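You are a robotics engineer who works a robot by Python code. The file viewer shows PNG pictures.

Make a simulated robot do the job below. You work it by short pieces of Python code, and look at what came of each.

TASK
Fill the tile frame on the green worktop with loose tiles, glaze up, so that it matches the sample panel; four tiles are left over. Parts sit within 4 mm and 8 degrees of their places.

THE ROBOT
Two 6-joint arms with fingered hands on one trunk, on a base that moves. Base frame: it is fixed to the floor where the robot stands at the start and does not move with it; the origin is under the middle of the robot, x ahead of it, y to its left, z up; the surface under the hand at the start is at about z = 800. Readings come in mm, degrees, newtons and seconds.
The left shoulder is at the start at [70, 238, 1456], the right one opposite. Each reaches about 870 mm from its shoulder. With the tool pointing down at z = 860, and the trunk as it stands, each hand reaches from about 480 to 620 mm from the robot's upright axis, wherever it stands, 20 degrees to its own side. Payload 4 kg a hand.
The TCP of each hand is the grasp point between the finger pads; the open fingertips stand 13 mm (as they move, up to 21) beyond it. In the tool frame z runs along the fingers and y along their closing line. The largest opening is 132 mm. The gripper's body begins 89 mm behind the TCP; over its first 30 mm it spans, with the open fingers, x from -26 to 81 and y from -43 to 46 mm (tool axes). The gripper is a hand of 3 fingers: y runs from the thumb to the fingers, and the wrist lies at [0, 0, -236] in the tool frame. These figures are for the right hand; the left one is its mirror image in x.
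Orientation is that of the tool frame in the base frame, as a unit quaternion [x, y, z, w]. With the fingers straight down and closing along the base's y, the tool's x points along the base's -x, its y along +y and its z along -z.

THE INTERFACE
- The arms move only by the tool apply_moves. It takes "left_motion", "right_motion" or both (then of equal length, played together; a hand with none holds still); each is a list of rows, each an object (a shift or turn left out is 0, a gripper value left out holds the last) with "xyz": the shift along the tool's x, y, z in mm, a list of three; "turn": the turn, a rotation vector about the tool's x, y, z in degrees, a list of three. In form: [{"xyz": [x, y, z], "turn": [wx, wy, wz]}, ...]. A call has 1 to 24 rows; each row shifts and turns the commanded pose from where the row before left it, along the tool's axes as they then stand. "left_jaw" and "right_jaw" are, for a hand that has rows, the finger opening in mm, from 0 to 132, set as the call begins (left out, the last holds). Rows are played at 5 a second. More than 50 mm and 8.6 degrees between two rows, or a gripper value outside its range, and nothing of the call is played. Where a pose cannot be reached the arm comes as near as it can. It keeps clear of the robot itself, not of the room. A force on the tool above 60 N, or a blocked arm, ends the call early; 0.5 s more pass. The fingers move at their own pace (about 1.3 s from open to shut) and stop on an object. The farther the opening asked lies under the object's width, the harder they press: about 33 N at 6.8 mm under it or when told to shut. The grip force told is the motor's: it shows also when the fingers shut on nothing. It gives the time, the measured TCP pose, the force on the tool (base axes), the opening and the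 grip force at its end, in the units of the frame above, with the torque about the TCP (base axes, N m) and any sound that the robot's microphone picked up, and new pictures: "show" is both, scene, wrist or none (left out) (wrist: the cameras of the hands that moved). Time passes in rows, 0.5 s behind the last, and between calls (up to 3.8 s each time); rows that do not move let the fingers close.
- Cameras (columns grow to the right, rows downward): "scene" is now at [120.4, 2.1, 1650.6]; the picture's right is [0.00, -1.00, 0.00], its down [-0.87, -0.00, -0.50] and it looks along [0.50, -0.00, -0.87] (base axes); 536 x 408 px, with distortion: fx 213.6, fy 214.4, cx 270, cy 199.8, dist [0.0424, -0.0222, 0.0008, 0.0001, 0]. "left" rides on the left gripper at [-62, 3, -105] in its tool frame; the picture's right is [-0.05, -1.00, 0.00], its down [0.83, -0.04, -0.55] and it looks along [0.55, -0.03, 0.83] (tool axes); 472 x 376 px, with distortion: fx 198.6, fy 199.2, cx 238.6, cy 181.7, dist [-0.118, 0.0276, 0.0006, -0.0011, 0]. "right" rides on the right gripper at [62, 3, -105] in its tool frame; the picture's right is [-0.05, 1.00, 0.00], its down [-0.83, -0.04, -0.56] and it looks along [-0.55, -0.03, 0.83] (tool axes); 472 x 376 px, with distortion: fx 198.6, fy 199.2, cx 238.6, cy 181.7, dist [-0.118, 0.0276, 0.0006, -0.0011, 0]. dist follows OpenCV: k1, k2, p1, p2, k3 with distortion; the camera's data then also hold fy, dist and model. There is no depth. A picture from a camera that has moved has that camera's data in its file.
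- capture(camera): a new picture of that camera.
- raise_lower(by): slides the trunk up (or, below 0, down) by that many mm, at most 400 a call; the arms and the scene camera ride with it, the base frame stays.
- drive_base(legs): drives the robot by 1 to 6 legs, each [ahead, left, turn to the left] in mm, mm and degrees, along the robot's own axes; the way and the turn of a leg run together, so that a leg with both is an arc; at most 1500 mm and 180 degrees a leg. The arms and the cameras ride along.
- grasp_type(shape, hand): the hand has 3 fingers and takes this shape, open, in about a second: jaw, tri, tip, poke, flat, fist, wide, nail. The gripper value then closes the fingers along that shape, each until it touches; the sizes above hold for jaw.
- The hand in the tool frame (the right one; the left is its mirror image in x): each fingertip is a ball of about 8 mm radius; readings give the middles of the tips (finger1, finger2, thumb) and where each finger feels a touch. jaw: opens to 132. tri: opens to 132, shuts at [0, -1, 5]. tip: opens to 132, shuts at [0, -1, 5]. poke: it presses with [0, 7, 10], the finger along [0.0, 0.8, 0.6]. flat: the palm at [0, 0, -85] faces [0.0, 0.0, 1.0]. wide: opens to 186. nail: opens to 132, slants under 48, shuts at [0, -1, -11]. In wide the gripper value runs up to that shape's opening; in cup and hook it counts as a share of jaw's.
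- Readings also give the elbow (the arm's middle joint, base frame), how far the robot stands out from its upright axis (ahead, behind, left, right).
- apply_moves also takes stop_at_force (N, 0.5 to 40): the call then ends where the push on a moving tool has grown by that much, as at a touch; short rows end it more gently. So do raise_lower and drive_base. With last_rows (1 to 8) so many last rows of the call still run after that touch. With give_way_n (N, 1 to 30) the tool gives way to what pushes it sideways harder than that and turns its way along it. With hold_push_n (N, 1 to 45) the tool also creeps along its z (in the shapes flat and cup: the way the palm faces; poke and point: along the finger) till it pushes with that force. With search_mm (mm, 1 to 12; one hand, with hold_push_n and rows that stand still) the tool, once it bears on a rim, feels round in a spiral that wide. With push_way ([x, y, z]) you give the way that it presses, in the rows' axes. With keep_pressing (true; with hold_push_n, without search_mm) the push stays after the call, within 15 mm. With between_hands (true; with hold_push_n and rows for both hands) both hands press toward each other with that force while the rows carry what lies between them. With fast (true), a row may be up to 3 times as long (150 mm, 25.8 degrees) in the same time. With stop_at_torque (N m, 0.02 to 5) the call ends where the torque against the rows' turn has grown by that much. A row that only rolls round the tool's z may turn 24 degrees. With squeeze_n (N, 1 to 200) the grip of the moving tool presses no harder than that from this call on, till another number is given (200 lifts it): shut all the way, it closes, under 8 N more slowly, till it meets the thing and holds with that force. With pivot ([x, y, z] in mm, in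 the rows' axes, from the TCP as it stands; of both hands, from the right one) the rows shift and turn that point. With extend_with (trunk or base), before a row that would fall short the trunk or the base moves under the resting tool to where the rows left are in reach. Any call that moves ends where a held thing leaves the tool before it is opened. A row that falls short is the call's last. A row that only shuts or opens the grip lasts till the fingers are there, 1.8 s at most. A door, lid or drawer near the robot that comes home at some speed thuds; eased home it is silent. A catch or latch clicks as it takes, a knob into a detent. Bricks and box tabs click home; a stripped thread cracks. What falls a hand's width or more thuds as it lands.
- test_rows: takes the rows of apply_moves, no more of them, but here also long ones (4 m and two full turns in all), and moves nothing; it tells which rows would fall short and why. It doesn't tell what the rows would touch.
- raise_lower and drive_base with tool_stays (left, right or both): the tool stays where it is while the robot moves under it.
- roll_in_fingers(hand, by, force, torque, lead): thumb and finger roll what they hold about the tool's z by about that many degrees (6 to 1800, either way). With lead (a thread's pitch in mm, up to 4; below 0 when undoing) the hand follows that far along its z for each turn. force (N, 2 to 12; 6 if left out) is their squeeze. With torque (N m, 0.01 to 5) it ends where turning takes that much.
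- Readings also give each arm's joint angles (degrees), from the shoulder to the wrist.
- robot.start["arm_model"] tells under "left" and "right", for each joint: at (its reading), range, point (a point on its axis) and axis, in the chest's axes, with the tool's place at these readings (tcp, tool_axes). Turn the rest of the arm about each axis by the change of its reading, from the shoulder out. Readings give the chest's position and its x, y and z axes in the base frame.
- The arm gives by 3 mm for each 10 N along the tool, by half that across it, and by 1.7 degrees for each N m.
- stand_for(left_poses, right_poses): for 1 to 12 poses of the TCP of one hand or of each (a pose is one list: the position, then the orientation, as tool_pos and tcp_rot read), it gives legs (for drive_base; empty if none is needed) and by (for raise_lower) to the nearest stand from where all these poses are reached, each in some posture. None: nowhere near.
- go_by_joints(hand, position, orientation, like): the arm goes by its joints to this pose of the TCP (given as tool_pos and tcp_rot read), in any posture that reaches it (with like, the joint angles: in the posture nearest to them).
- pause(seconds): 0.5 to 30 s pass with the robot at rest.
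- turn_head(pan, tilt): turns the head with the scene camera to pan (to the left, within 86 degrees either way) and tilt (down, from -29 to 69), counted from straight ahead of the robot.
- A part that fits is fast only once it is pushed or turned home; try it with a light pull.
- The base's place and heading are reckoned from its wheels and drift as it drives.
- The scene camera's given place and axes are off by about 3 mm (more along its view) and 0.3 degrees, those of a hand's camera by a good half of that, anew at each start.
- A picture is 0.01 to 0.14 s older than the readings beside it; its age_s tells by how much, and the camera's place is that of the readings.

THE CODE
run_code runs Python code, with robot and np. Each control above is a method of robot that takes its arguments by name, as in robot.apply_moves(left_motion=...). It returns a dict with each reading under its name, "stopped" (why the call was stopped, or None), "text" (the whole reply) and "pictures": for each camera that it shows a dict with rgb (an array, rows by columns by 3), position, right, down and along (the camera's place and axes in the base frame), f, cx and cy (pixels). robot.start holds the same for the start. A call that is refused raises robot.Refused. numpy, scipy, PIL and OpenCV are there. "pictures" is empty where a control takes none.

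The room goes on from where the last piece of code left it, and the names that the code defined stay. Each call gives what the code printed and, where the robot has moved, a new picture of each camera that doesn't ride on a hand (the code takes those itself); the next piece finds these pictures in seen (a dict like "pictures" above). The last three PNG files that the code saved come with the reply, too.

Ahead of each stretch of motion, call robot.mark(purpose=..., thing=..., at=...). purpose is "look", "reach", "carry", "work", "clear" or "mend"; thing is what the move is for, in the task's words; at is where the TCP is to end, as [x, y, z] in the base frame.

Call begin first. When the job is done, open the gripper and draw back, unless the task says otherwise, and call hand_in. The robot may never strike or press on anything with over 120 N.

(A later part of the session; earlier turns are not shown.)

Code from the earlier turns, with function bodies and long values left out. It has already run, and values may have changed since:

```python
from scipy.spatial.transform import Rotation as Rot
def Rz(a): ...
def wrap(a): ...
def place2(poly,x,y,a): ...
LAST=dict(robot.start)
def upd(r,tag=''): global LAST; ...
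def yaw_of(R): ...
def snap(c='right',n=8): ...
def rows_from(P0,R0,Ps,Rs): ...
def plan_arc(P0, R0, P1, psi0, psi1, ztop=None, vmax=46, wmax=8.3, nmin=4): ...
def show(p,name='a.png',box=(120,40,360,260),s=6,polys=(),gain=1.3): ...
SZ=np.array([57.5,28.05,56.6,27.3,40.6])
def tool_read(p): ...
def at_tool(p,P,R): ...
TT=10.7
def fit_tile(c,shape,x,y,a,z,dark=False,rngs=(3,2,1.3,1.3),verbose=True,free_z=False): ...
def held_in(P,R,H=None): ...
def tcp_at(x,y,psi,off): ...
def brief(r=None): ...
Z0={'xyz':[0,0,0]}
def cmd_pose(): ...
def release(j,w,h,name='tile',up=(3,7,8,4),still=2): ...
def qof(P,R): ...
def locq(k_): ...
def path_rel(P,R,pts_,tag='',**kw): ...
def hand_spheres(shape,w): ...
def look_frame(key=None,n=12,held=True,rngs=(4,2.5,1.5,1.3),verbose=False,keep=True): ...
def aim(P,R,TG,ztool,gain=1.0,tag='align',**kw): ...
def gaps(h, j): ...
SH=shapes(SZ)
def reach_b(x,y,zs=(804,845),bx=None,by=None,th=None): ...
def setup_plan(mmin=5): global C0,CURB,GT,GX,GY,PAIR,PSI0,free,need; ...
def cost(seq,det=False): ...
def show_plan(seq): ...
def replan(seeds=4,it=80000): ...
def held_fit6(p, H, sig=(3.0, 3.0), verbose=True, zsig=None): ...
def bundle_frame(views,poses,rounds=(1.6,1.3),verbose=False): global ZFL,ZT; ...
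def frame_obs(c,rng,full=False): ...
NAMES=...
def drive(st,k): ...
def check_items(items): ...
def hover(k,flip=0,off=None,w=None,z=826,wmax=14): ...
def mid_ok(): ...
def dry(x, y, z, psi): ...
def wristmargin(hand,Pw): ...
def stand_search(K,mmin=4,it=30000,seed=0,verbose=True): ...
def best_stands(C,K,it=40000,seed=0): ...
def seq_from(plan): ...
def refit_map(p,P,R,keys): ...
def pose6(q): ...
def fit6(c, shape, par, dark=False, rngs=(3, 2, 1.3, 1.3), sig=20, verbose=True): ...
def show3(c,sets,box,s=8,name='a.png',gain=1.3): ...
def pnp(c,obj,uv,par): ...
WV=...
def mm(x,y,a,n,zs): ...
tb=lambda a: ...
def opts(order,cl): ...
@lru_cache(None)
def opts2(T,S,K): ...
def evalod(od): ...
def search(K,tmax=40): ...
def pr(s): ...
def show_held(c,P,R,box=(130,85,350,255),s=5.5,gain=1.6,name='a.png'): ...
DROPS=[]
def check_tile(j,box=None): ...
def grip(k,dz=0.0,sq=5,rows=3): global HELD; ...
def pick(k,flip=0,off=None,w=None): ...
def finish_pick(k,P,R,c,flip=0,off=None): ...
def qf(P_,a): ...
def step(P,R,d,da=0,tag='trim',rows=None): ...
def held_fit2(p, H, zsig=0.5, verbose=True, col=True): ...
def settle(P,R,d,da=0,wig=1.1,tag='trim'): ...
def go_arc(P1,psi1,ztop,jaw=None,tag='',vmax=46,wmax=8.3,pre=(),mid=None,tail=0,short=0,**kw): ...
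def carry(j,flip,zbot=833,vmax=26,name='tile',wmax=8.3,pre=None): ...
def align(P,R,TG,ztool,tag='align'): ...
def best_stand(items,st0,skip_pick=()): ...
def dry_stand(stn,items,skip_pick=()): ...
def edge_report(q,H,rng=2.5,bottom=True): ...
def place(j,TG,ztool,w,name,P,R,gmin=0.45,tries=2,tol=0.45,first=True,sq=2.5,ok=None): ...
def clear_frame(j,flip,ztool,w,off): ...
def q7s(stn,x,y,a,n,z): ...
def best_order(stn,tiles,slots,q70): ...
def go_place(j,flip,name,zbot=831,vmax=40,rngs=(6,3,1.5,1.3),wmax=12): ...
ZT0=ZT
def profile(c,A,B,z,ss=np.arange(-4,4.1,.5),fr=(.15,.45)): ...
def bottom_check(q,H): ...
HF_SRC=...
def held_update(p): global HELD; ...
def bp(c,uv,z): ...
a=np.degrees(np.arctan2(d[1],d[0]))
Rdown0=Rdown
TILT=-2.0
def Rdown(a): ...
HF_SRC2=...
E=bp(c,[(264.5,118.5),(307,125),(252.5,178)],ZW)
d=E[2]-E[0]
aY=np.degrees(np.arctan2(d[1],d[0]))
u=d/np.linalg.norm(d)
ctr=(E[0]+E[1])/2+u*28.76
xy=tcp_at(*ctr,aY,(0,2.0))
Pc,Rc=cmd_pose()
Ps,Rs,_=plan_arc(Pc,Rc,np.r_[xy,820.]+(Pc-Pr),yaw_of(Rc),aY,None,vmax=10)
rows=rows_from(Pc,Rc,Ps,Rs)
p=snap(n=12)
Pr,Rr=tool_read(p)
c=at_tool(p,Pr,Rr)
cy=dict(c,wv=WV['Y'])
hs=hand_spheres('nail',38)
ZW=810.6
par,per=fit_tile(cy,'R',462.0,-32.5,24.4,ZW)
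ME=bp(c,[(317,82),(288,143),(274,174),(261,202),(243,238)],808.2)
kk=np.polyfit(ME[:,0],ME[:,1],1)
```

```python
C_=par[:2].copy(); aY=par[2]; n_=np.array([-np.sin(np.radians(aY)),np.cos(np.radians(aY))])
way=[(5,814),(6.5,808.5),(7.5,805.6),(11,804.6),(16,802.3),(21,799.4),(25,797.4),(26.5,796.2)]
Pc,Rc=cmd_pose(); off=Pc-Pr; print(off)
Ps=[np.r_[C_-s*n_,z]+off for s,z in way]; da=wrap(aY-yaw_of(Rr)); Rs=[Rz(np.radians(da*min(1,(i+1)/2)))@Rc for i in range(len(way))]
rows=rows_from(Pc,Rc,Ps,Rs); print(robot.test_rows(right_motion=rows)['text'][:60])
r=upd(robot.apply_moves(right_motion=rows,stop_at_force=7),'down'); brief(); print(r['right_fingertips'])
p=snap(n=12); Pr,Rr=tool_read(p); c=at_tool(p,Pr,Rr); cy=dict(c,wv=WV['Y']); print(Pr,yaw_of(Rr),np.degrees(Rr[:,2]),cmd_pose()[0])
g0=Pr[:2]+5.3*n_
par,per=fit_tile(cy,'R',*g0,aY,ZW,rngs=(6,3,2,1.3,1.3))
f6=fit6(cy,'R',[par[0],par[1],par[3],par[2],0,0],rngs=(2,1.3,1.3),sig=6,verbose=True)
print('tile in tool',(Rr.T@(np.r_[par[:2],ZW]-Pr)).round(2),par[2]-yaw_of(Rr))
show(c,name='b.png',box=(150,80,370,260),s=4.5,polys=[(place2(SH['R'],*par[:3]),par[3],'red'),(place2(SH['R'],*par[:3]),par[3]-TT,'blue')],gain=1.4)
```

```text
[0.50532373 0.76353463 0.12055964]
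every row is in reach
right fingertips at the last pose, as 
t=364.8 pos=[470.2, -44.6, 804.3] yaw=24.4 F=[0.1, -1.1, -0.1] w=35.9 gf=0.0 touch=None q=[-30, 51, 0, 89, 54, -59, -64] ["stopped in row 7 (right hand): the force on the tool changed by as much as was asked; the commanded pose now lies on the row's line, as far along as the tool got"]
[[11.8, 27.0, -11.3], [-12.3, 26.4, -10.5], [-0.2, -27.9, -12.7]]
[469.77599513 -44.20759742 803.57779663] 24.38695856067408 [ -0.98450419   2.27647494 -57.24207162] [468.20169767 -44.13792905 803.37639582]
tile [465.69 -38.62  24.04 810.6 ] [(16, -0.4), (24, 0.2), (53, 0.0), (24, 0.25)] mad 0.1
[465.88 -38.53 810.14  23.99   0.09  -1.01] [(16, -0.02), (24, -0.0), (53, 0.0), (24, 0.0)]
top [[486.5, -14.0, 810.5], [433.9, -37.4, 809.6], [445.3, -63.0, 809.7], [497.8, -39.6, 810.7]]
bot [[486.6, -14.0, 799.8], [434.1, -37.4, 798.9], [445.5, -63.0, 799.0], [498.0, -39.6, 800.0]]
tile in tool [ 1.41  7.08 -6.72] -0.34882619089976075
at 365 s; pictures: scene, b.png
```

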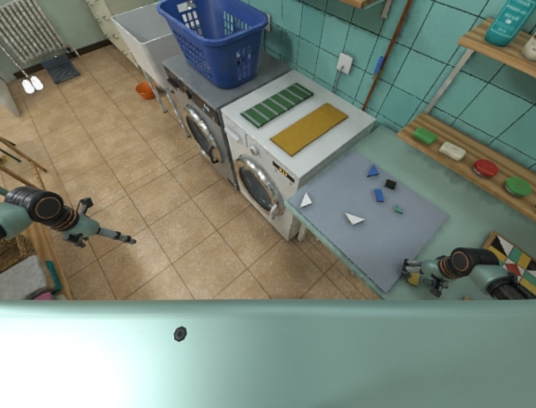

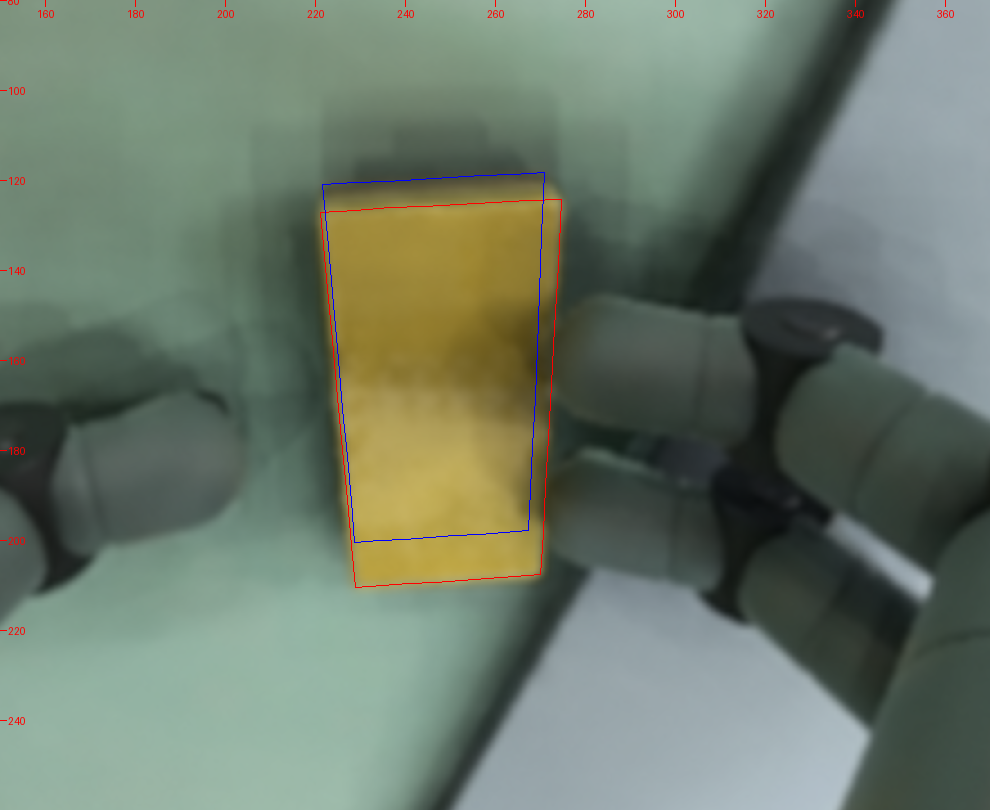

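```python
u_=np.array([n_[1],-n_[0]]); Pc,Rc=cmd_pose()
way=[(0,4,803.8),(0,9,803.8),(0,13.5,803.8),(0,14,803.8),(-.5,10.5,803.4),(-.6,10,799.5),(-.6,10,796.4)]
base=np.r_[Pc[:2],0]; zoff=0.1
Ps=[np.r_[Pc[:2]+a_*u_-s*n_,z+zoff] for a_,s,z in way]
rows=rows_from(Pc,Rc,Ps,[Rc]*len(Ps)); print(robot.test_rows(right_motion=rows)['text'][:60])
r=upd(robot.apply_moves(right_motion=rows,stop_at_force=7),'down'); brief(); print(r['right_fingertips'])
p=snap(n=12); Pr,Rr=tool_read(p); c=at_tool(p,Pr,Rr); cy=dict(c,wv=WV['Y']); print(Pr,yaw_of(Rr),np.degrees(Rr[:,2]),cmd_pose()[0])
g0=Pr[:2]+3.5*n_
par,per=fit_tile(cy,'R',*g0,aY,ZW,rngs=(6,3,2,1.3,1.3))
f6=fit6(cy,'R',[par[0],par[1],par[3],par[2],0,0],rngs=(2,1.3,1.3),sig=6,verbose=True)
print('tile in tool',(Rr.T@(np.r_[par[:2],ZW]-Pr)).round(2),par[2]-yaw_of(Rr))
show(c,name='b.png',box=(150,80,370,260),s=4.5,polys=[(place2(SH['R'],*par[:3]),par[3],'red'),(place2(SH['R'],*par[:3]),par[3]-TT,'blue')],gain=1.4)
```

```text
every row is in reach
right fingertips at the last pose, as 
t=366.6 pos=[471.9, -53.4, 796.4] yaw=24.4 F=[1.1, 0.7, 0.5] w=35.9 gf=0.1 touch=[None, None, [0.3, -28.4, -3.1]] q=[-29, 50, 0, 87, 54, -58, -66] 
[[11.8, 27.0, -11.3], [-12.3, 26.4, -10.5], [-0.2, -27.9, -12.7]]
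[471.79613754 -54.00301955 796.61563614] 24.429300405354436 [ -0.94400127   1.79974486 -57.2597252 ] [471.62145211 -53.1376612  796.71037652]
tile [469.59 -51.17  23.75 810.6 ] [(32, -0.65), (24, -0.1), (53, -0.1), (24, -0.1)] mad 0.2
[470.22 -50.98 809.39  23.72  -0.08  -0.96] [(31, -0.01), (24, 0.01), (53, 0.0), (24, 0.0)]
top [[490.9, -26.6, 809.7], [438.3, -49.7, 808.8], [449.5, -75.4, 809.1], [502.2, -52.2, 809.9]]
bot [[491.1, -26.6, 799.0], [438.4, -49.7, 798.1], [449.7, -75.4, 798.4], [502.4, -52.2, 799.2]]
tile in tool [  0.87   3.99 -13.85] -0.6787874821240045
at 367 s; pictures: scene, b.png
```

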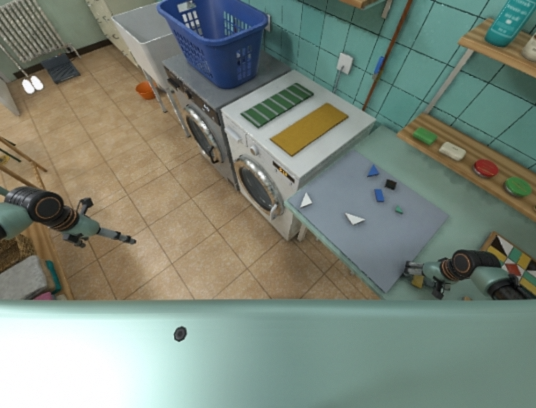

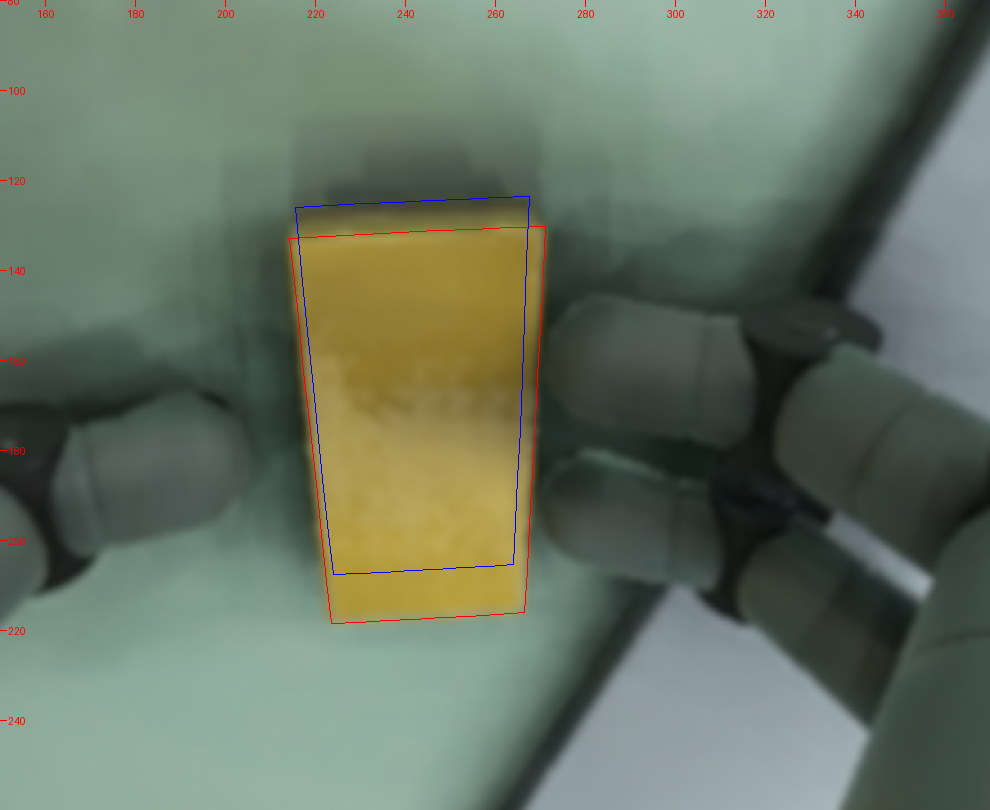

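```python
r=upd(robot.apply_moves(right_motion=[{'xyz':[0,0,1.4]},Z0,Z0],right_jaw=0,squeeze_n=5),'close'); brief(); print(r['right_fingertips'])
p=snap(n=12); Pr,Rr=tool_read(p); print(Pr,yaw_of(Rr),np.degrees(Rr[:,2]))
H=dict(k='Y3',s='R',x=0.8,y=-1.0,z=-14.2,a=0.,z0=-14.2); HELD=held_fit2(p,H,zsig=1.0,rngs=(4,3,2,1.3,1.3)); print(HELD)
R0=Rdown(0); H=HELD; v=R0@np.array([H['xt'],H['yt'],H['z']]); pl=place2(SH[H['s']],v[0],v[1],H['a']); c0=at_tool(p,np.zeros(3),R0)
fit6(dict(c0,wv=WV['Y']),'R',[v[0],v[1],v[2],H['a'],0,0],rngs=(2,1.3,1.3),sig=6,verbose=True)
show(c0,box=(150,95,330,250),s=4.2,polys=[(pl,v[2],'yellow'),(pl,v[2]-TT,'red')],gain=1.4)
```

```text
t=367.6 pos=[471.7, -53.0, 796.9] yaw=24.4 F=[-1.0, 0.8, 1.2] w=26.6 gf=5.0 touch=[[11.4, 13.4, -11.1], [-11.9, 12.5, -11.2], [1.0, -19.8, -8.6]] q=[-29, 50, 0, 87, 54, -58, -66] 
[[11.6, 21.6, -10.8], [-11.6, 19.9, -11.4], [-0.8, -21.9, -13.3]]
[471.45496782 -53.39807366 796.78274458] 24.383878555828062 [ -0.96381935   1.74334293 -57.26114003]
held [  0.06  -0.68 -13.85  -0.79] tilt [-0.  -0.6] [(23, -0.11), (24, 0.1), (37, -0.11), (24, 0.09)]
{'k': 'Y3', 's': 'R', 'x': np.float64(0.06483580419047902), 'y': np.float64(-0.6822368704363208), 'z': np.float64(-13.84977230706113), 'a': np.float64(-0.7924970200448717), 'z0': -14.2, 'xt': np.float64(0.11870921995340669), 'yt': np.float64(-0.6810828891827397), 'tx': np.float64(-0.012366294603069958), 'ty': np.float64(-0.5769666436438148)}
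[ 0.09 -1.17 13.44 -0.74  0.11 -1.02] [(23, -0.18), (24, 0.05), (37, 0.01), (24, -0.01)]
top [[29.0, 12.5, 14.0], [-28.5, 13.2, 13.0], [-28.8, -14.8, 12.9], [28.7, -15.5, 13.9]]
bot [[29.2, 12.5, 3.3], [-28.3, 13.2, 2.3], [-28.7, -14.8, 2.2], [28.8, -15.5, 3.2]]
at 368 s; pictures: scene, a.png
```

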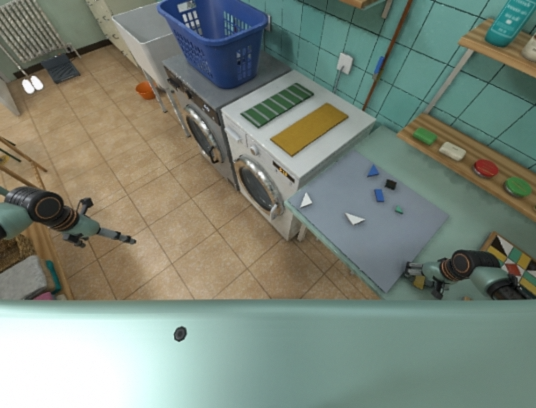

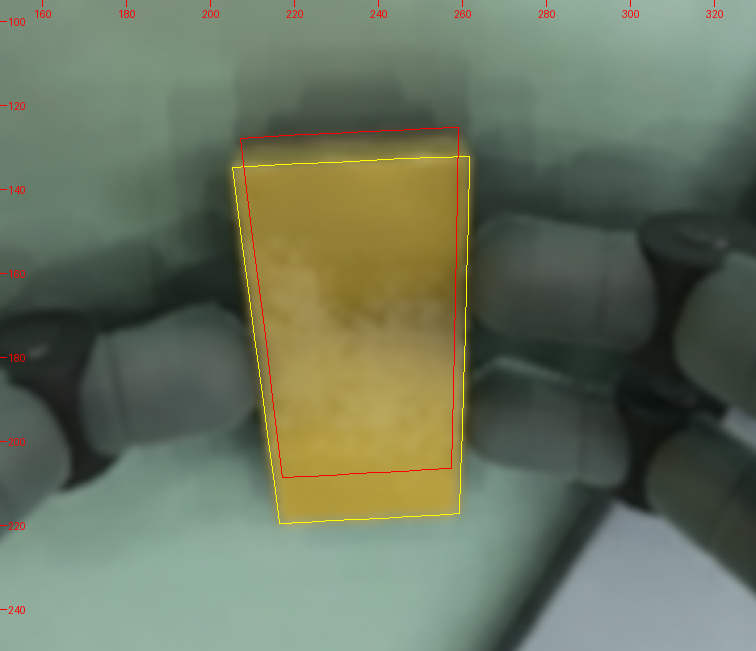

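```python
HELD['z0']=-13.6
r=carry('Y@0',0,zbot=829.5,vmax=26,wmax=8,name=NAMES['Y'],pre=[{'xyz':[0,0,-z]} for z in (2,5,7)]); assert not r['stopped'],r['stopped']
print(r['right_fingertips'])
p,P,R,c=look_frame('Y@0h',rngs=(6,3,1.5,1.3)); h=held_in(P,R); print(gaps(h,'Y@0'))
show_held(c,P,R)
print(HELD)
bottom_check(p,HELD)
for TG in [(60.97,-14.67,0),(60.97,-14.8,0),(61.1,-14.7,0)]: print(TG,gaps(TG,'Y@0'))
```

```text
rows 16 turn -5 bow 0 margins [12. 67. 99. 53. 55. 57. 58.] 7.7
t=371.3 pos=[536.3, -298.4, 825.8] yaw=20.0 F=[0.5, 0.0, 0.4] w=24.2 gf=5.0 touch=[[12.4, 12.8, -10.9], [-10.9, 12.6, -11.1], [0.1, -15.7, -11.7]] q=[-48, 67, 0, 55, 111, -41, -113] 
[[12.1, 19.9, -10.7], [-11.3, 19.2, -11.0], [-0.4, -23.1, -12.2]]
held [  0.    -0.86 -13.26  -0.76] tilt [ 0.1 -0.4] [(20, -0.35), (24, 0.02), (39, -0.1), (24, 0.15)]
tool [ 61.55 -13.5  826.46] 1.99 [-0.02  1.98] tile [ 61.58 -14.81   1.23 839.7 ] n=138 inl=0.95 d=[ 0.08 -0.43  0.38]
{'-x': 1.09, '+x': -0.09, '-y': 0.08, 'G@0': 0.62}
{'k': 'Y3', 's': 'R', 'x': np.float64(0.006942130166892669), 'y': np.float64(-0.8545505893870935), 'z': np.float64(-13.280422545078794), 'a': np.float64(-0.7622755378570545), 'z0': -13.6, 'xt': np.float64(0.04106006247862254), 'yt': np.float64(-0.8648208636175378), 'tx': np.float64(0.11005729650442464), 'ty': np.float64(-0.3653885652192647), 'jump': np.float64(0.05789367402358635)}
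  lower edge outward by [-0.75, -0.83]
(60.97, -14.67, 0) {'-x': 0.77, '+x': 0.82, '-y': 0.83, 'G@0': 1.1}
(60.97, -14.8, 0) {'-x': 0.77, '+x': 0.82, '-y': 0.7, 'G@0': 1.23}
(61.1, -14.7, 0) {'-x': 0.9, '+x': 0.69, '-y': 0.8, 'G@0': 1.13}
at 371 s; pictures: scene, a.png
```

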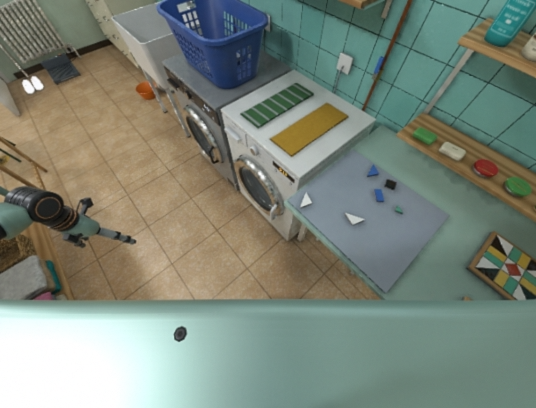

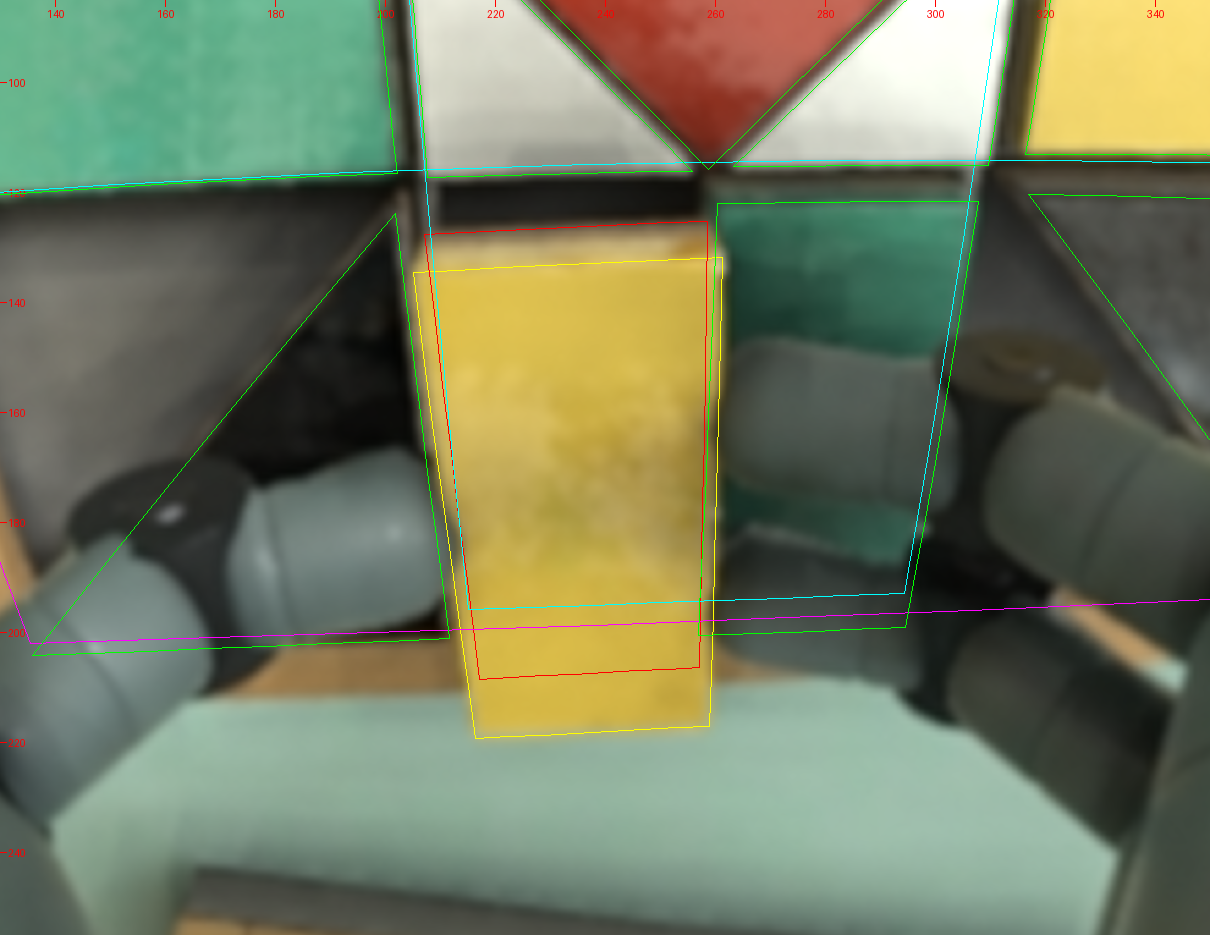

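```python
for d in DROPS: print(d[0],np.round(d[1:],2))
H=HELD; R0=Rdown(0); v=R0@np.array([H['xt'],H['yt'],H['z']]); c0=at_tool(p,np.zeros(3),R0)
for z0 in (-12.8,-13.2,-13.6,-14):
    h_=held_fit2(p,dict(HELD,z0=z0),zsig=0.05)
pl=place2(SH['R'],v[0],v[1],H['a'])
show(c0,box=(195,110,275,150),s=14,polys=[(pl,v[2],'yellow'),(pl,v[2]-TT,'red')],gain=1.5)
show(c0,name='b.png',box=(195,195,275,235),s=14,polys=[(pl,v[2],'red')],gain=1.5)
```

```text
B@0 [ 0.03  0.5  -0.83]
G@2 [-0.26  0.06  0.16]
W@1 [-0.75  1.16 -0.16]
G@3 [ 0.28 -0.14 -0.08]
B@2 [0.71 0.86 0.11]
Y@3 [0.31 0.11 0.6 ]
G@0 [-0.15 -0.07  0.17]
W@2 [0.03 0.73 0.06]
B@1 [ 2.08 -0.67 -0.1 ]
Y@1 [ 0.77 -0.44  0.04]
B@3 [-0.13  1.21  0.57]
held [ -0.24  -0.91 -12.84  -0.7 ] tilt [ 0.1 -0.7] [(20, -0.15), (24, 0.01), (39, -0.1), (24, 0.19)]
held [ -0.01  -0.86 -13.23  -0.74] tilt [ 0.1 -0.4] [(20, -0.3), (24, -0.0), (39, -0.2), (24, 0.15)]
held [  0.22  -0.8  -13.63  -0.87] tilt [ 0.1 -0.2] [(20, -0.55), (24, -0.0), (38, -0.19), (24, 0.07)]
held [  0.45  -0.73 -14.03  -1.04] tilt [0.1 0. ] [(18, -0.6), (23, -0.0), (38, -0.19), (24, 0.01)]
at 371 s; pictures: a.png, b.png
```

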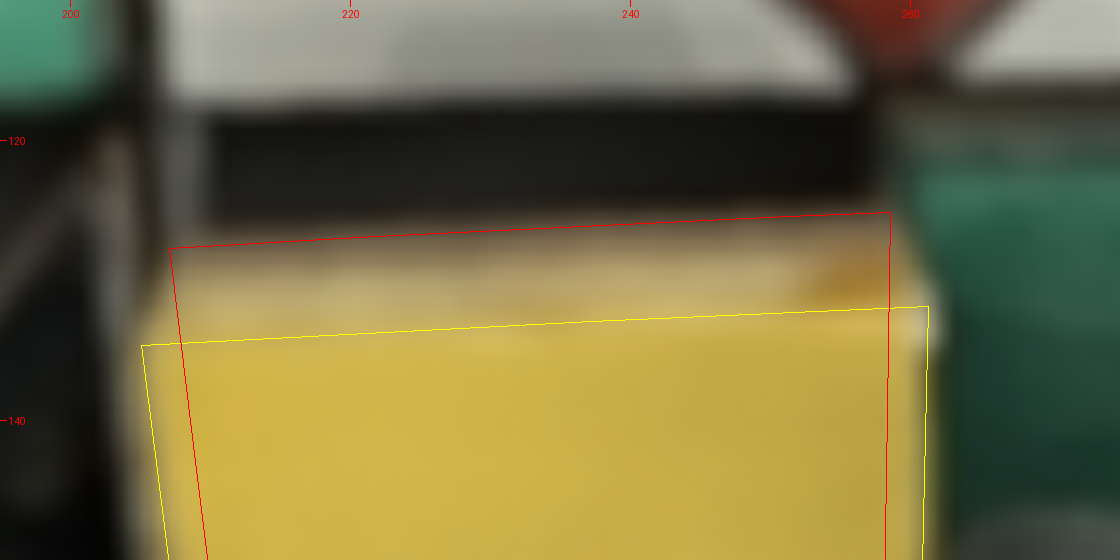

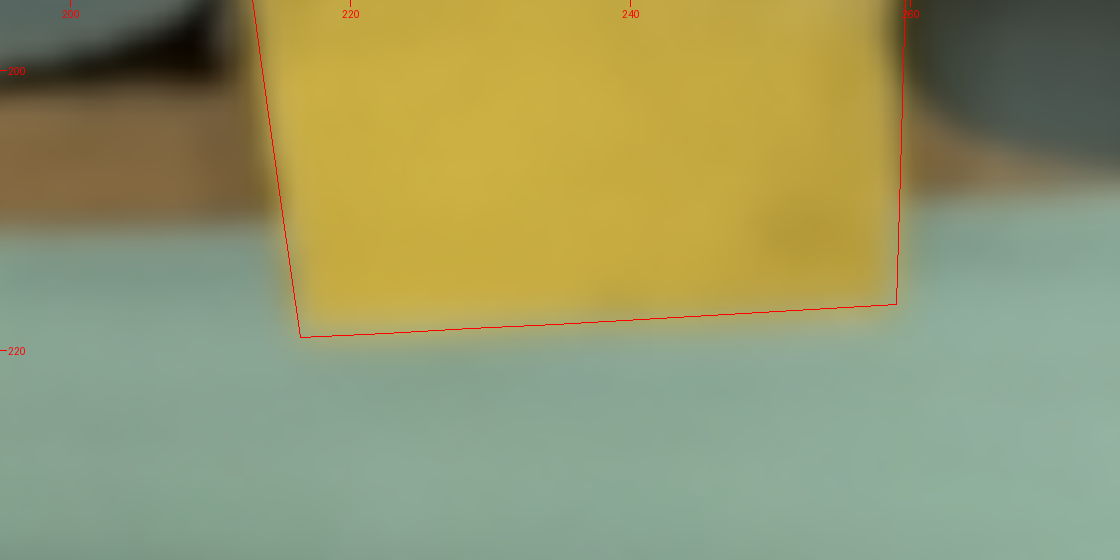

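```python
TG=(61.12,-14.6,0)
p,P,R,c,h=place('Y@0',TG,821.5,35,NAMES['Y'],P,R,gmin=0.4,tries=2,tol=0.55)
print(h)
```

```text
t=372.3 pos=[536.2, -299.0, 822.5] yaw=18.6 F=[-0.3, -0.3, 0.1] w=23.8 gf=2.3 touch=[[11.6, 13.0, -9.4], [-11.7, 13.3, -10.1], [0.3, -15.2, -12.5]] q=[-46, 65, 0, 54, 109, -42, -112] 
held [  0.24  -0.82 -13.28  -0.89] tilt [-0.  -0.6] [(23, -0.49), (24, 0.09), (39, -0.19), (24, 0.01)]
tool [ 60.85 -14.09 822.22] 0.73 [-0.09  1.94] tile [ 60.66 -15.38  -0.12 835.48] n=144 inl=0.94 d=[ 0.47 -0.05 -0.28]
  move [-0.44  0.22 -4.96] error [-0.26 -0.8   0.72] -0.03
  off target [-0.46 -0.78 -0.12]
{'-x': 0.43, '+x': 1.1, '-y': 0.07, 'G@0': 1.75}
t=373.0 pos=[537.5, -298.0, 821.5] yaw=18.6 F=[-0.4, 0.0, 0.6] w=23.8 gf=2.9 touch=[[11.9, 13.2, -10.4], [-10.6, 12.3, -9.7], [0.3, -14.8, -12.2]] q=[-45, 65, 0, 54, 108, -42, -111] 
held [  0.19  -0.86 -13.25  -0.7 ] tilt [ 0.  -0.6] [(23, -0.3), (24, 0.11), (39, -0.2), (24, 0.05)]
tool [ 61.83 -12.98 821.61] 0.63 [-0.17  1.89] tile [ 61.68 -14.28  -0.07 834.84] n=148 inl=0.93 d=[-0.45 -0.41 -0.02]
  move [0.38 0.64 0.  ] error [ 0.59  0.47 -0.62] -0.22
  off target [ 0.65  0.48 -0.07]
{'-x': 1.46, '+x': 0.09, '-y': 1.19, 'G@0': 0.67}
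(np.float64(61.675474236038134), np.float64(-14.278581397717334), np.float64(-0.06777556512700622), np.float64(834.8402098592121))
at 373 s; pictures: scene, a.png
```

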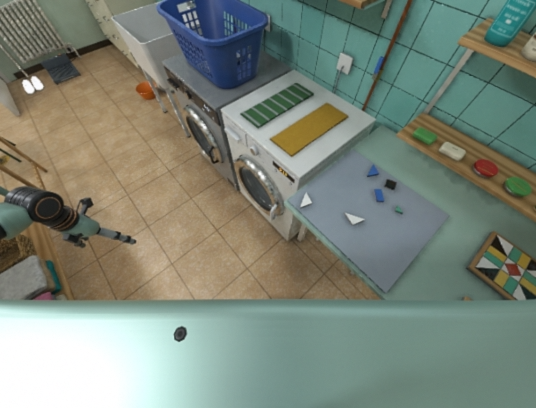

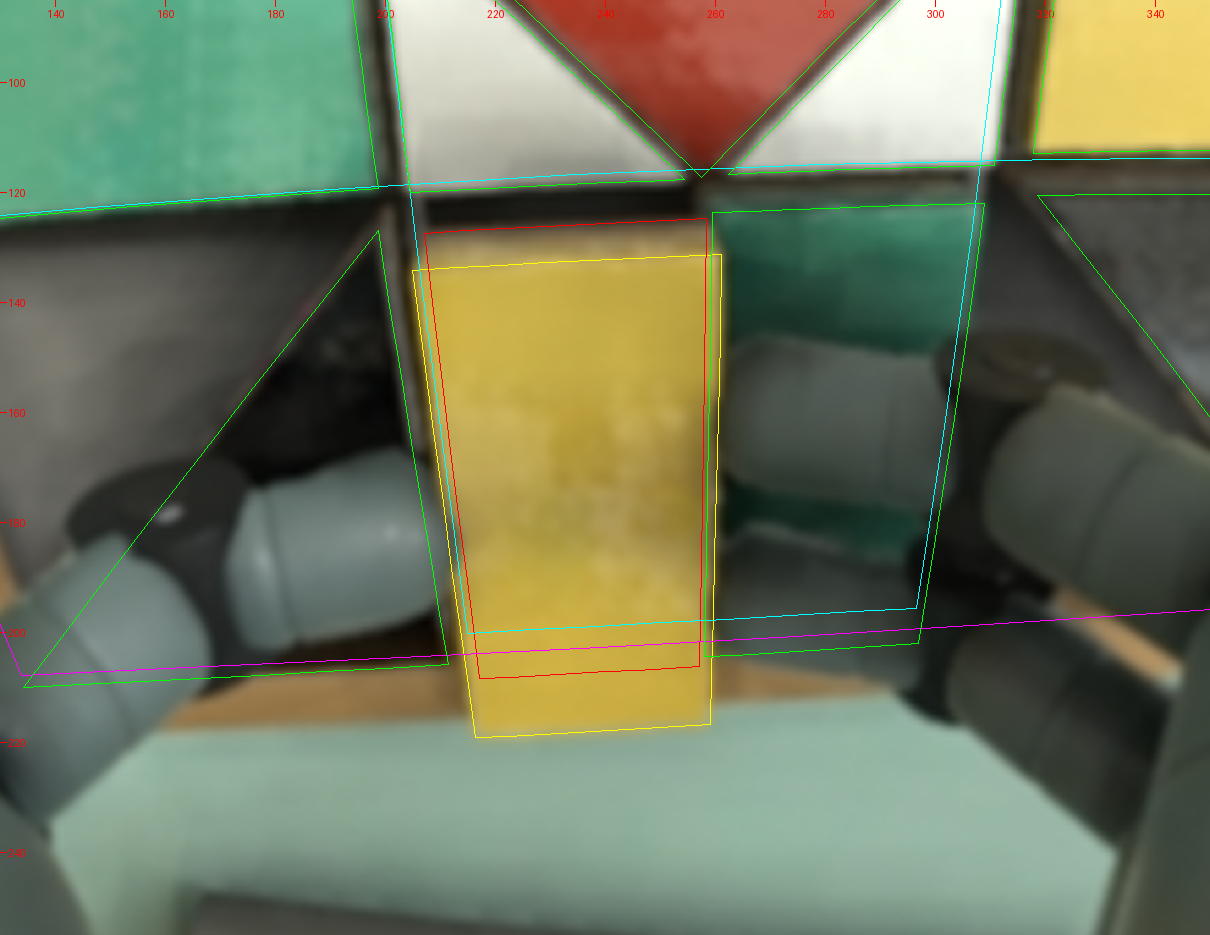

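```python
p,P,R,c,h=place('Y@0',(61.2,-14.5,0),821.6,35,NAMES['Y'],P,R,gmin=0.28,tries=1,tol=0.7,first=False,ok=lambda g:g['-x']>0.65 and g['-y']>.45 and g['G@0']>.45)
print(h)
```

```text
t=373.9 pos=[535.5, -298.8, 822.0] yaw=18.8 F=[-0.3, -0.6, -0.5] w=23.8 gf=2.5 touch=[[11.8, 12.4, -10.0], [-11.1, 12.7, -10.0], [-0.4, -14.7, -11.7]] q=[-46, 65, 0, 54, 108, -42, -112] 
held [  0.14  -0.87 -13.24  -0.73] tilt [ 0.  -0.6] [(23, -0.3), (24, 0.05), (39, -0.2), (24, 0.1)]
tool [ 60.39 -12.43 821.57] 0.9 [-0.28  1.92] tile [ 60.33 -13.75   0.16 834.8 ] n=152 inl=0.91 d=[0.06 1.06 0.59]
  move [-0.35 -0.15  0.  ] error [-1.09  0.7  -0.03] 0.2
  off target [-0.97  0.7   0.16]
{'-x': 0.09, '+x': 1.42, '-y': 1.67, 'G@0': 0.1}
(np.float64(60.326831538307246), np.float64(-13.752196631173028), np.float64(0.16448108058648847), np.float64(834.8024193712141))
at 374 s; pictures: scene, a.png
```

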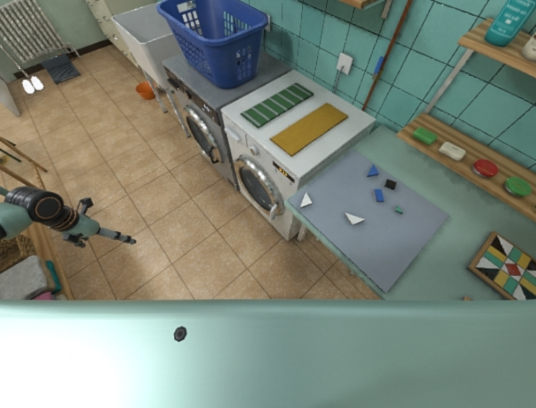

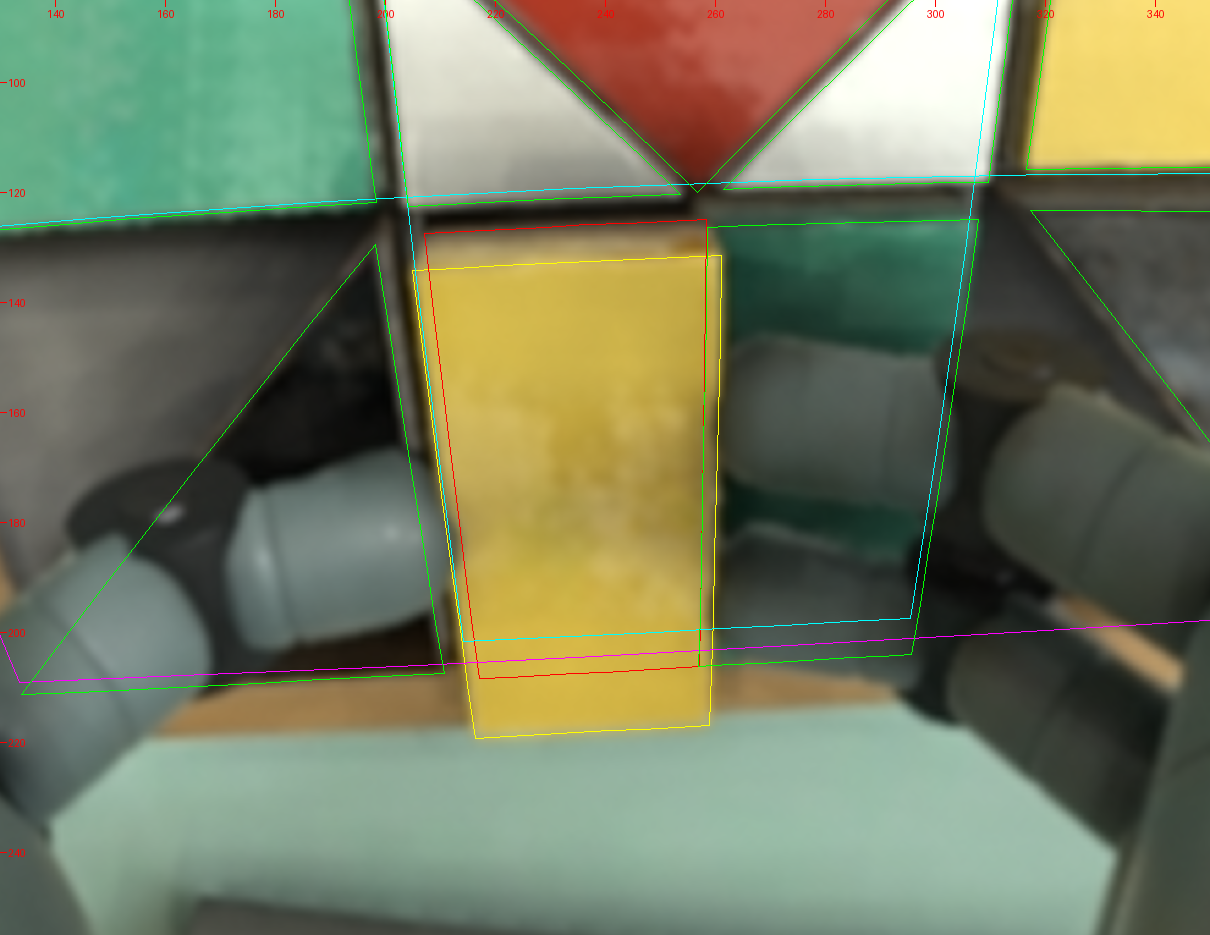

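```python
def trim_by(j,d,z,P,R,a=None):
    h=held_in(P,R); p,P,R,c,h=align(P,R,(h[0]+d[0],h[1]+d[1],h[2] if a is None else a),z if z else P[2],tag='trim'); g=gaps(h,j); print(np.round(h,2),g); return p,P,R,c,h,g
p,P,R,c,h,g=trim_by('Y@0',(0.45,-0.35),None,P,R,a=0.05)
if g['-x']>0.6 and g['+x']>0.2 and g['-y']>.4 and g['G@0']>.4 and HELD.get('jump',0)<.6:
    show_held(c,P,R,name='b.png',s=4); p,P,R,c=release('Y@0',35,h,name=NAMES['Y'])
else: show_held(c,P,R)
```

```text
t=374.6 pos=[536.6, -298.8, 823.3] yaw=19.0 F=[-0.8, 0.0, 0.2] w=23.8 gf=2.7 touch=[[12.8, 12.9, -9.8], [-10.1, 12.8, -9.6], [-0.1, -15.2, -12.7]] q=[-45, 65, 0, 54, 109, -42, -112] 
held [  0.16  -0.82 -13.25  -0.75] tilt [ 0.  -0.6] [(23, -0.38), (24, 0.09), (39, -0.21), (24, 0.0)]
tool [ 61.79 -13.76 822.05] 1.05 [-0.07  2.15] tile [ 61.66 -15.08   0.27 835.27] n=139 inl=0.96 d=[ 1.15 -0.6  -0.3 ]
  move [ 0.51 -0.33  0.  ] error [ 0.89 -1.    0.48] 0.26
  off target [ 0.88 -0.98  0.22]
[ 61.66 -15.08   0.27 835.27] {'-x': 1.39, '+x': 0.06, '-y': 0.28, 'G@0': 1.38}
at 375 s; pictures: scene, a.png
```

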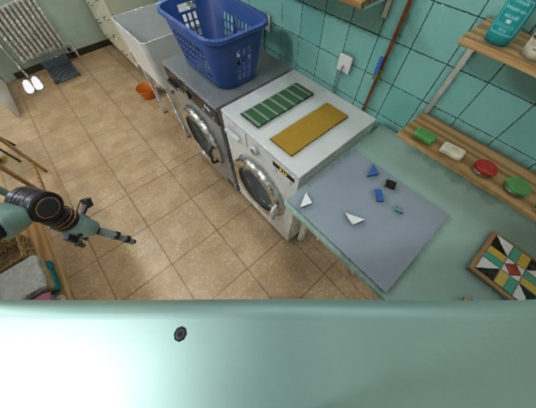

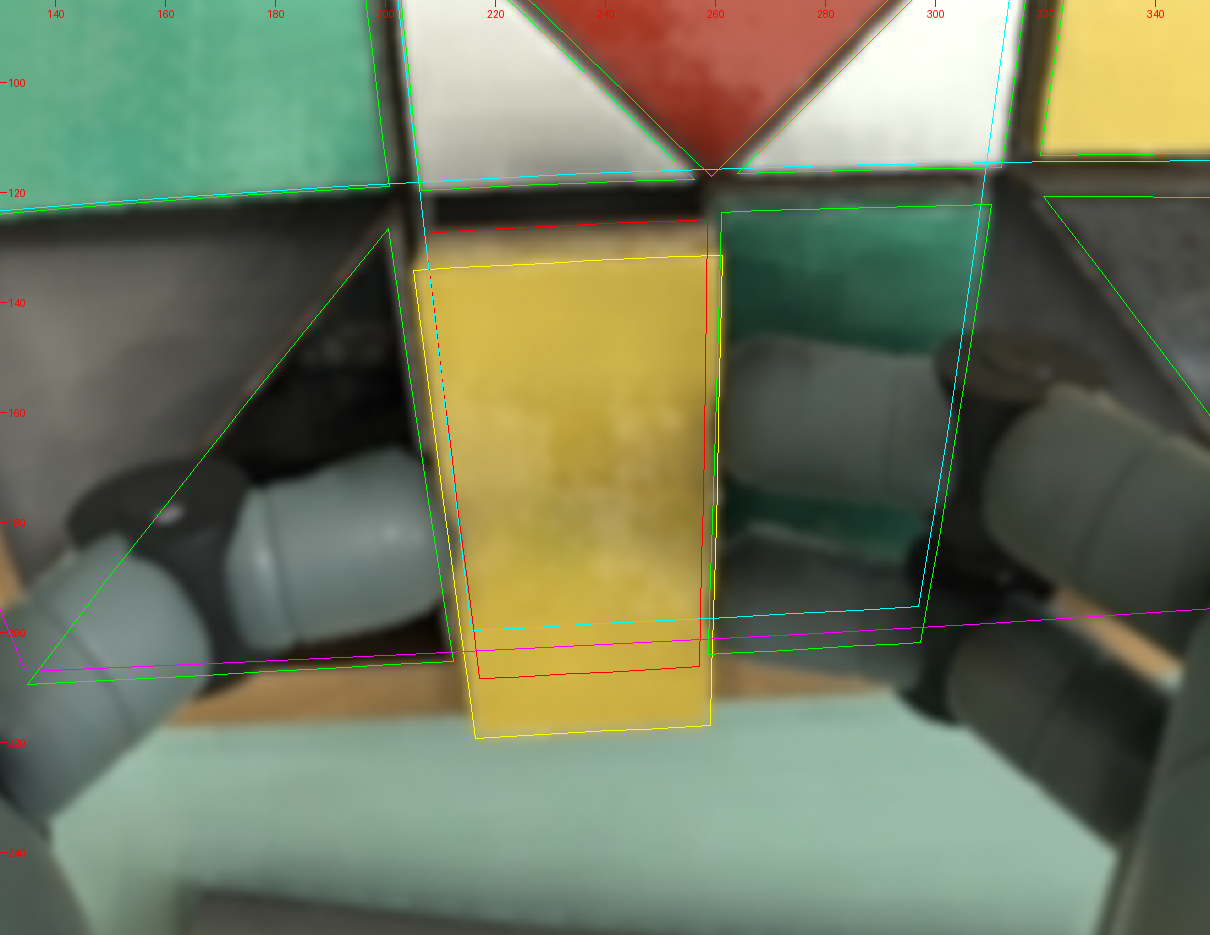

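```python
r=path_rel(P,R,[P+[-0.25,0.3,-0.2]],tag='trim')
p,P,R,c=look_frame(); h=held_in(P,R); g=gaps(h,'Y@0'); print(np.round(h,2),g)
if g['-x']>0.55 and g['+x']>0.1 and g['-y']>.35 and g['G@0']>.35 and HELD.get('jump',0)<.6:
    show_held(c,P,R,name='b.png',s=4); p,P,R,c=release('Y@0',35,h,name=NAMES['Y'])
else: show_held(c,P,R)
```

```text
t=375.7 pos=[535.2, -298.2, 822.1] yaw=19.0 F=[0.2, -0.6, -1.9] w=23.8 gf=2.2 touch=[[11.8, 12.2, -10.0], [-10.8, 13.1, -9.5], [-0.7, -14.9, -12.0]] q=[-46, 65, 0, 54, 109, -42, -112] 
held [  0.18  -0.88 -13.28  -0.78] tilt [ 0.  -0.6] [(23, -0.3), (24, 0.0), (39, -0.2), (24, 0.0)]
tool [ 60.95 -12.42 821.33] 1.06 [-0.08  2.12] tile [ 60.78 -13.8    0.27 834.58] n=151 inl=0.91 d=[-1.24  0.35 -0.22]
[ 60.78 -13.8    0.27 834.58] {'-x': 0.51, '+x': 0.94, '-y': 1.57, 'G@0': 0.09}
at 376 s; pictures: scene, a.png
```

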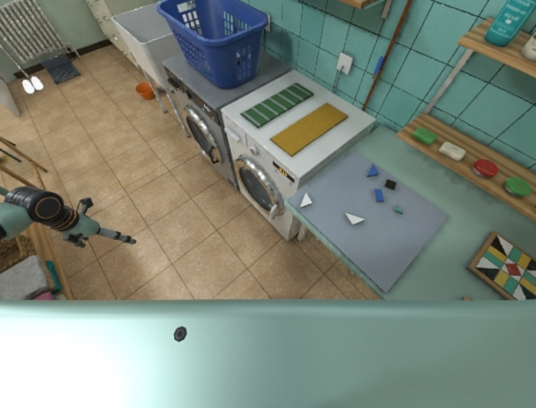

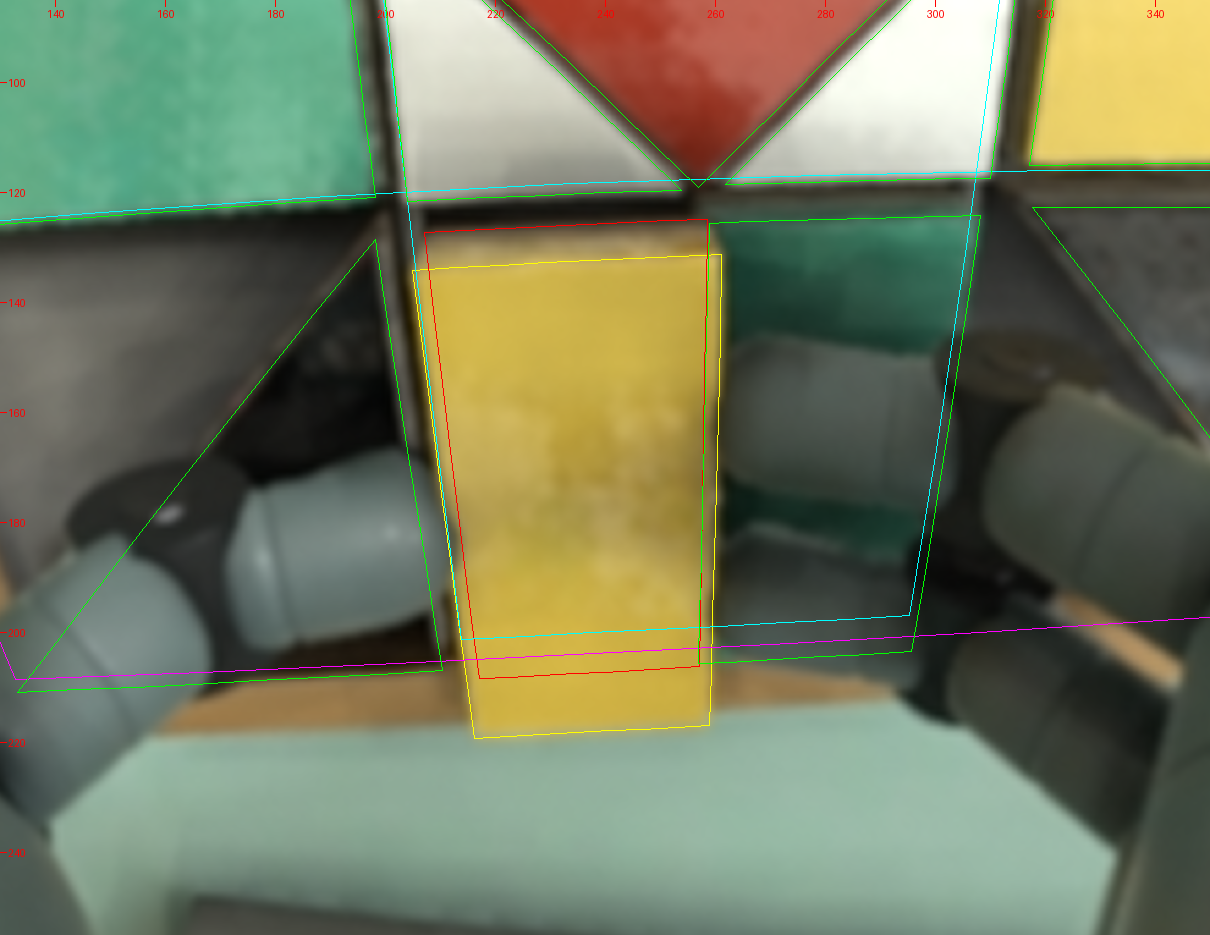

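```python
r=path_rel(P,R,[P+[0.06,-0.2,0]],tag='trim')
p,P,R,c=look_frame(); h=held_in(P,R); g=gaps(h,'Y@0'); print(np.round(h,2),g)
if g['-x']>0.5 and g['+x']>0.05 and g['-y']>.25 and g['G@0']>.25 and HELD.get('jump',0)<.6:
    show_held(c,P,R,name='b.png',s=4); p,P,R,c=release('Y@0',35,h,name=NAMES['Y'])
else: show_held(c,P,R)
```

```text
t=376.0 pos=[535.2, -298.2, 822.1] yaw=19.0 F=[0.2, 0.0, -1.2] w=23.8 gf=2.2 touch=[[12.3, 13.5, -10.2], [-11.4, 12.2, -9.4], [-0.4, -14.9, -11.5]] q=[-46, 65, 0, 54, 109, -42, -112] 
held [  0.18  -0.88 -13.28  -0.79] tilt [ 0.  -0.6] [(23, -0.32), (24, 0.06), (39, -0.18), (24, 0.01)]
tool [ 60.97 -12.39 821.37] 1.05 [-0.1   2.11] tile [ 60.82 -13.76   0.26 834.63] n=150 inl=0.95 d=[ 0.02  0.04 -0.18]
[ 60.82 -13.76   0.26 834.63] {'-x': 0.56, '+x': 0.9, '-y': 1.61, 'G@0': 0.06}
at 376 s; pictures: scene, a.png
```

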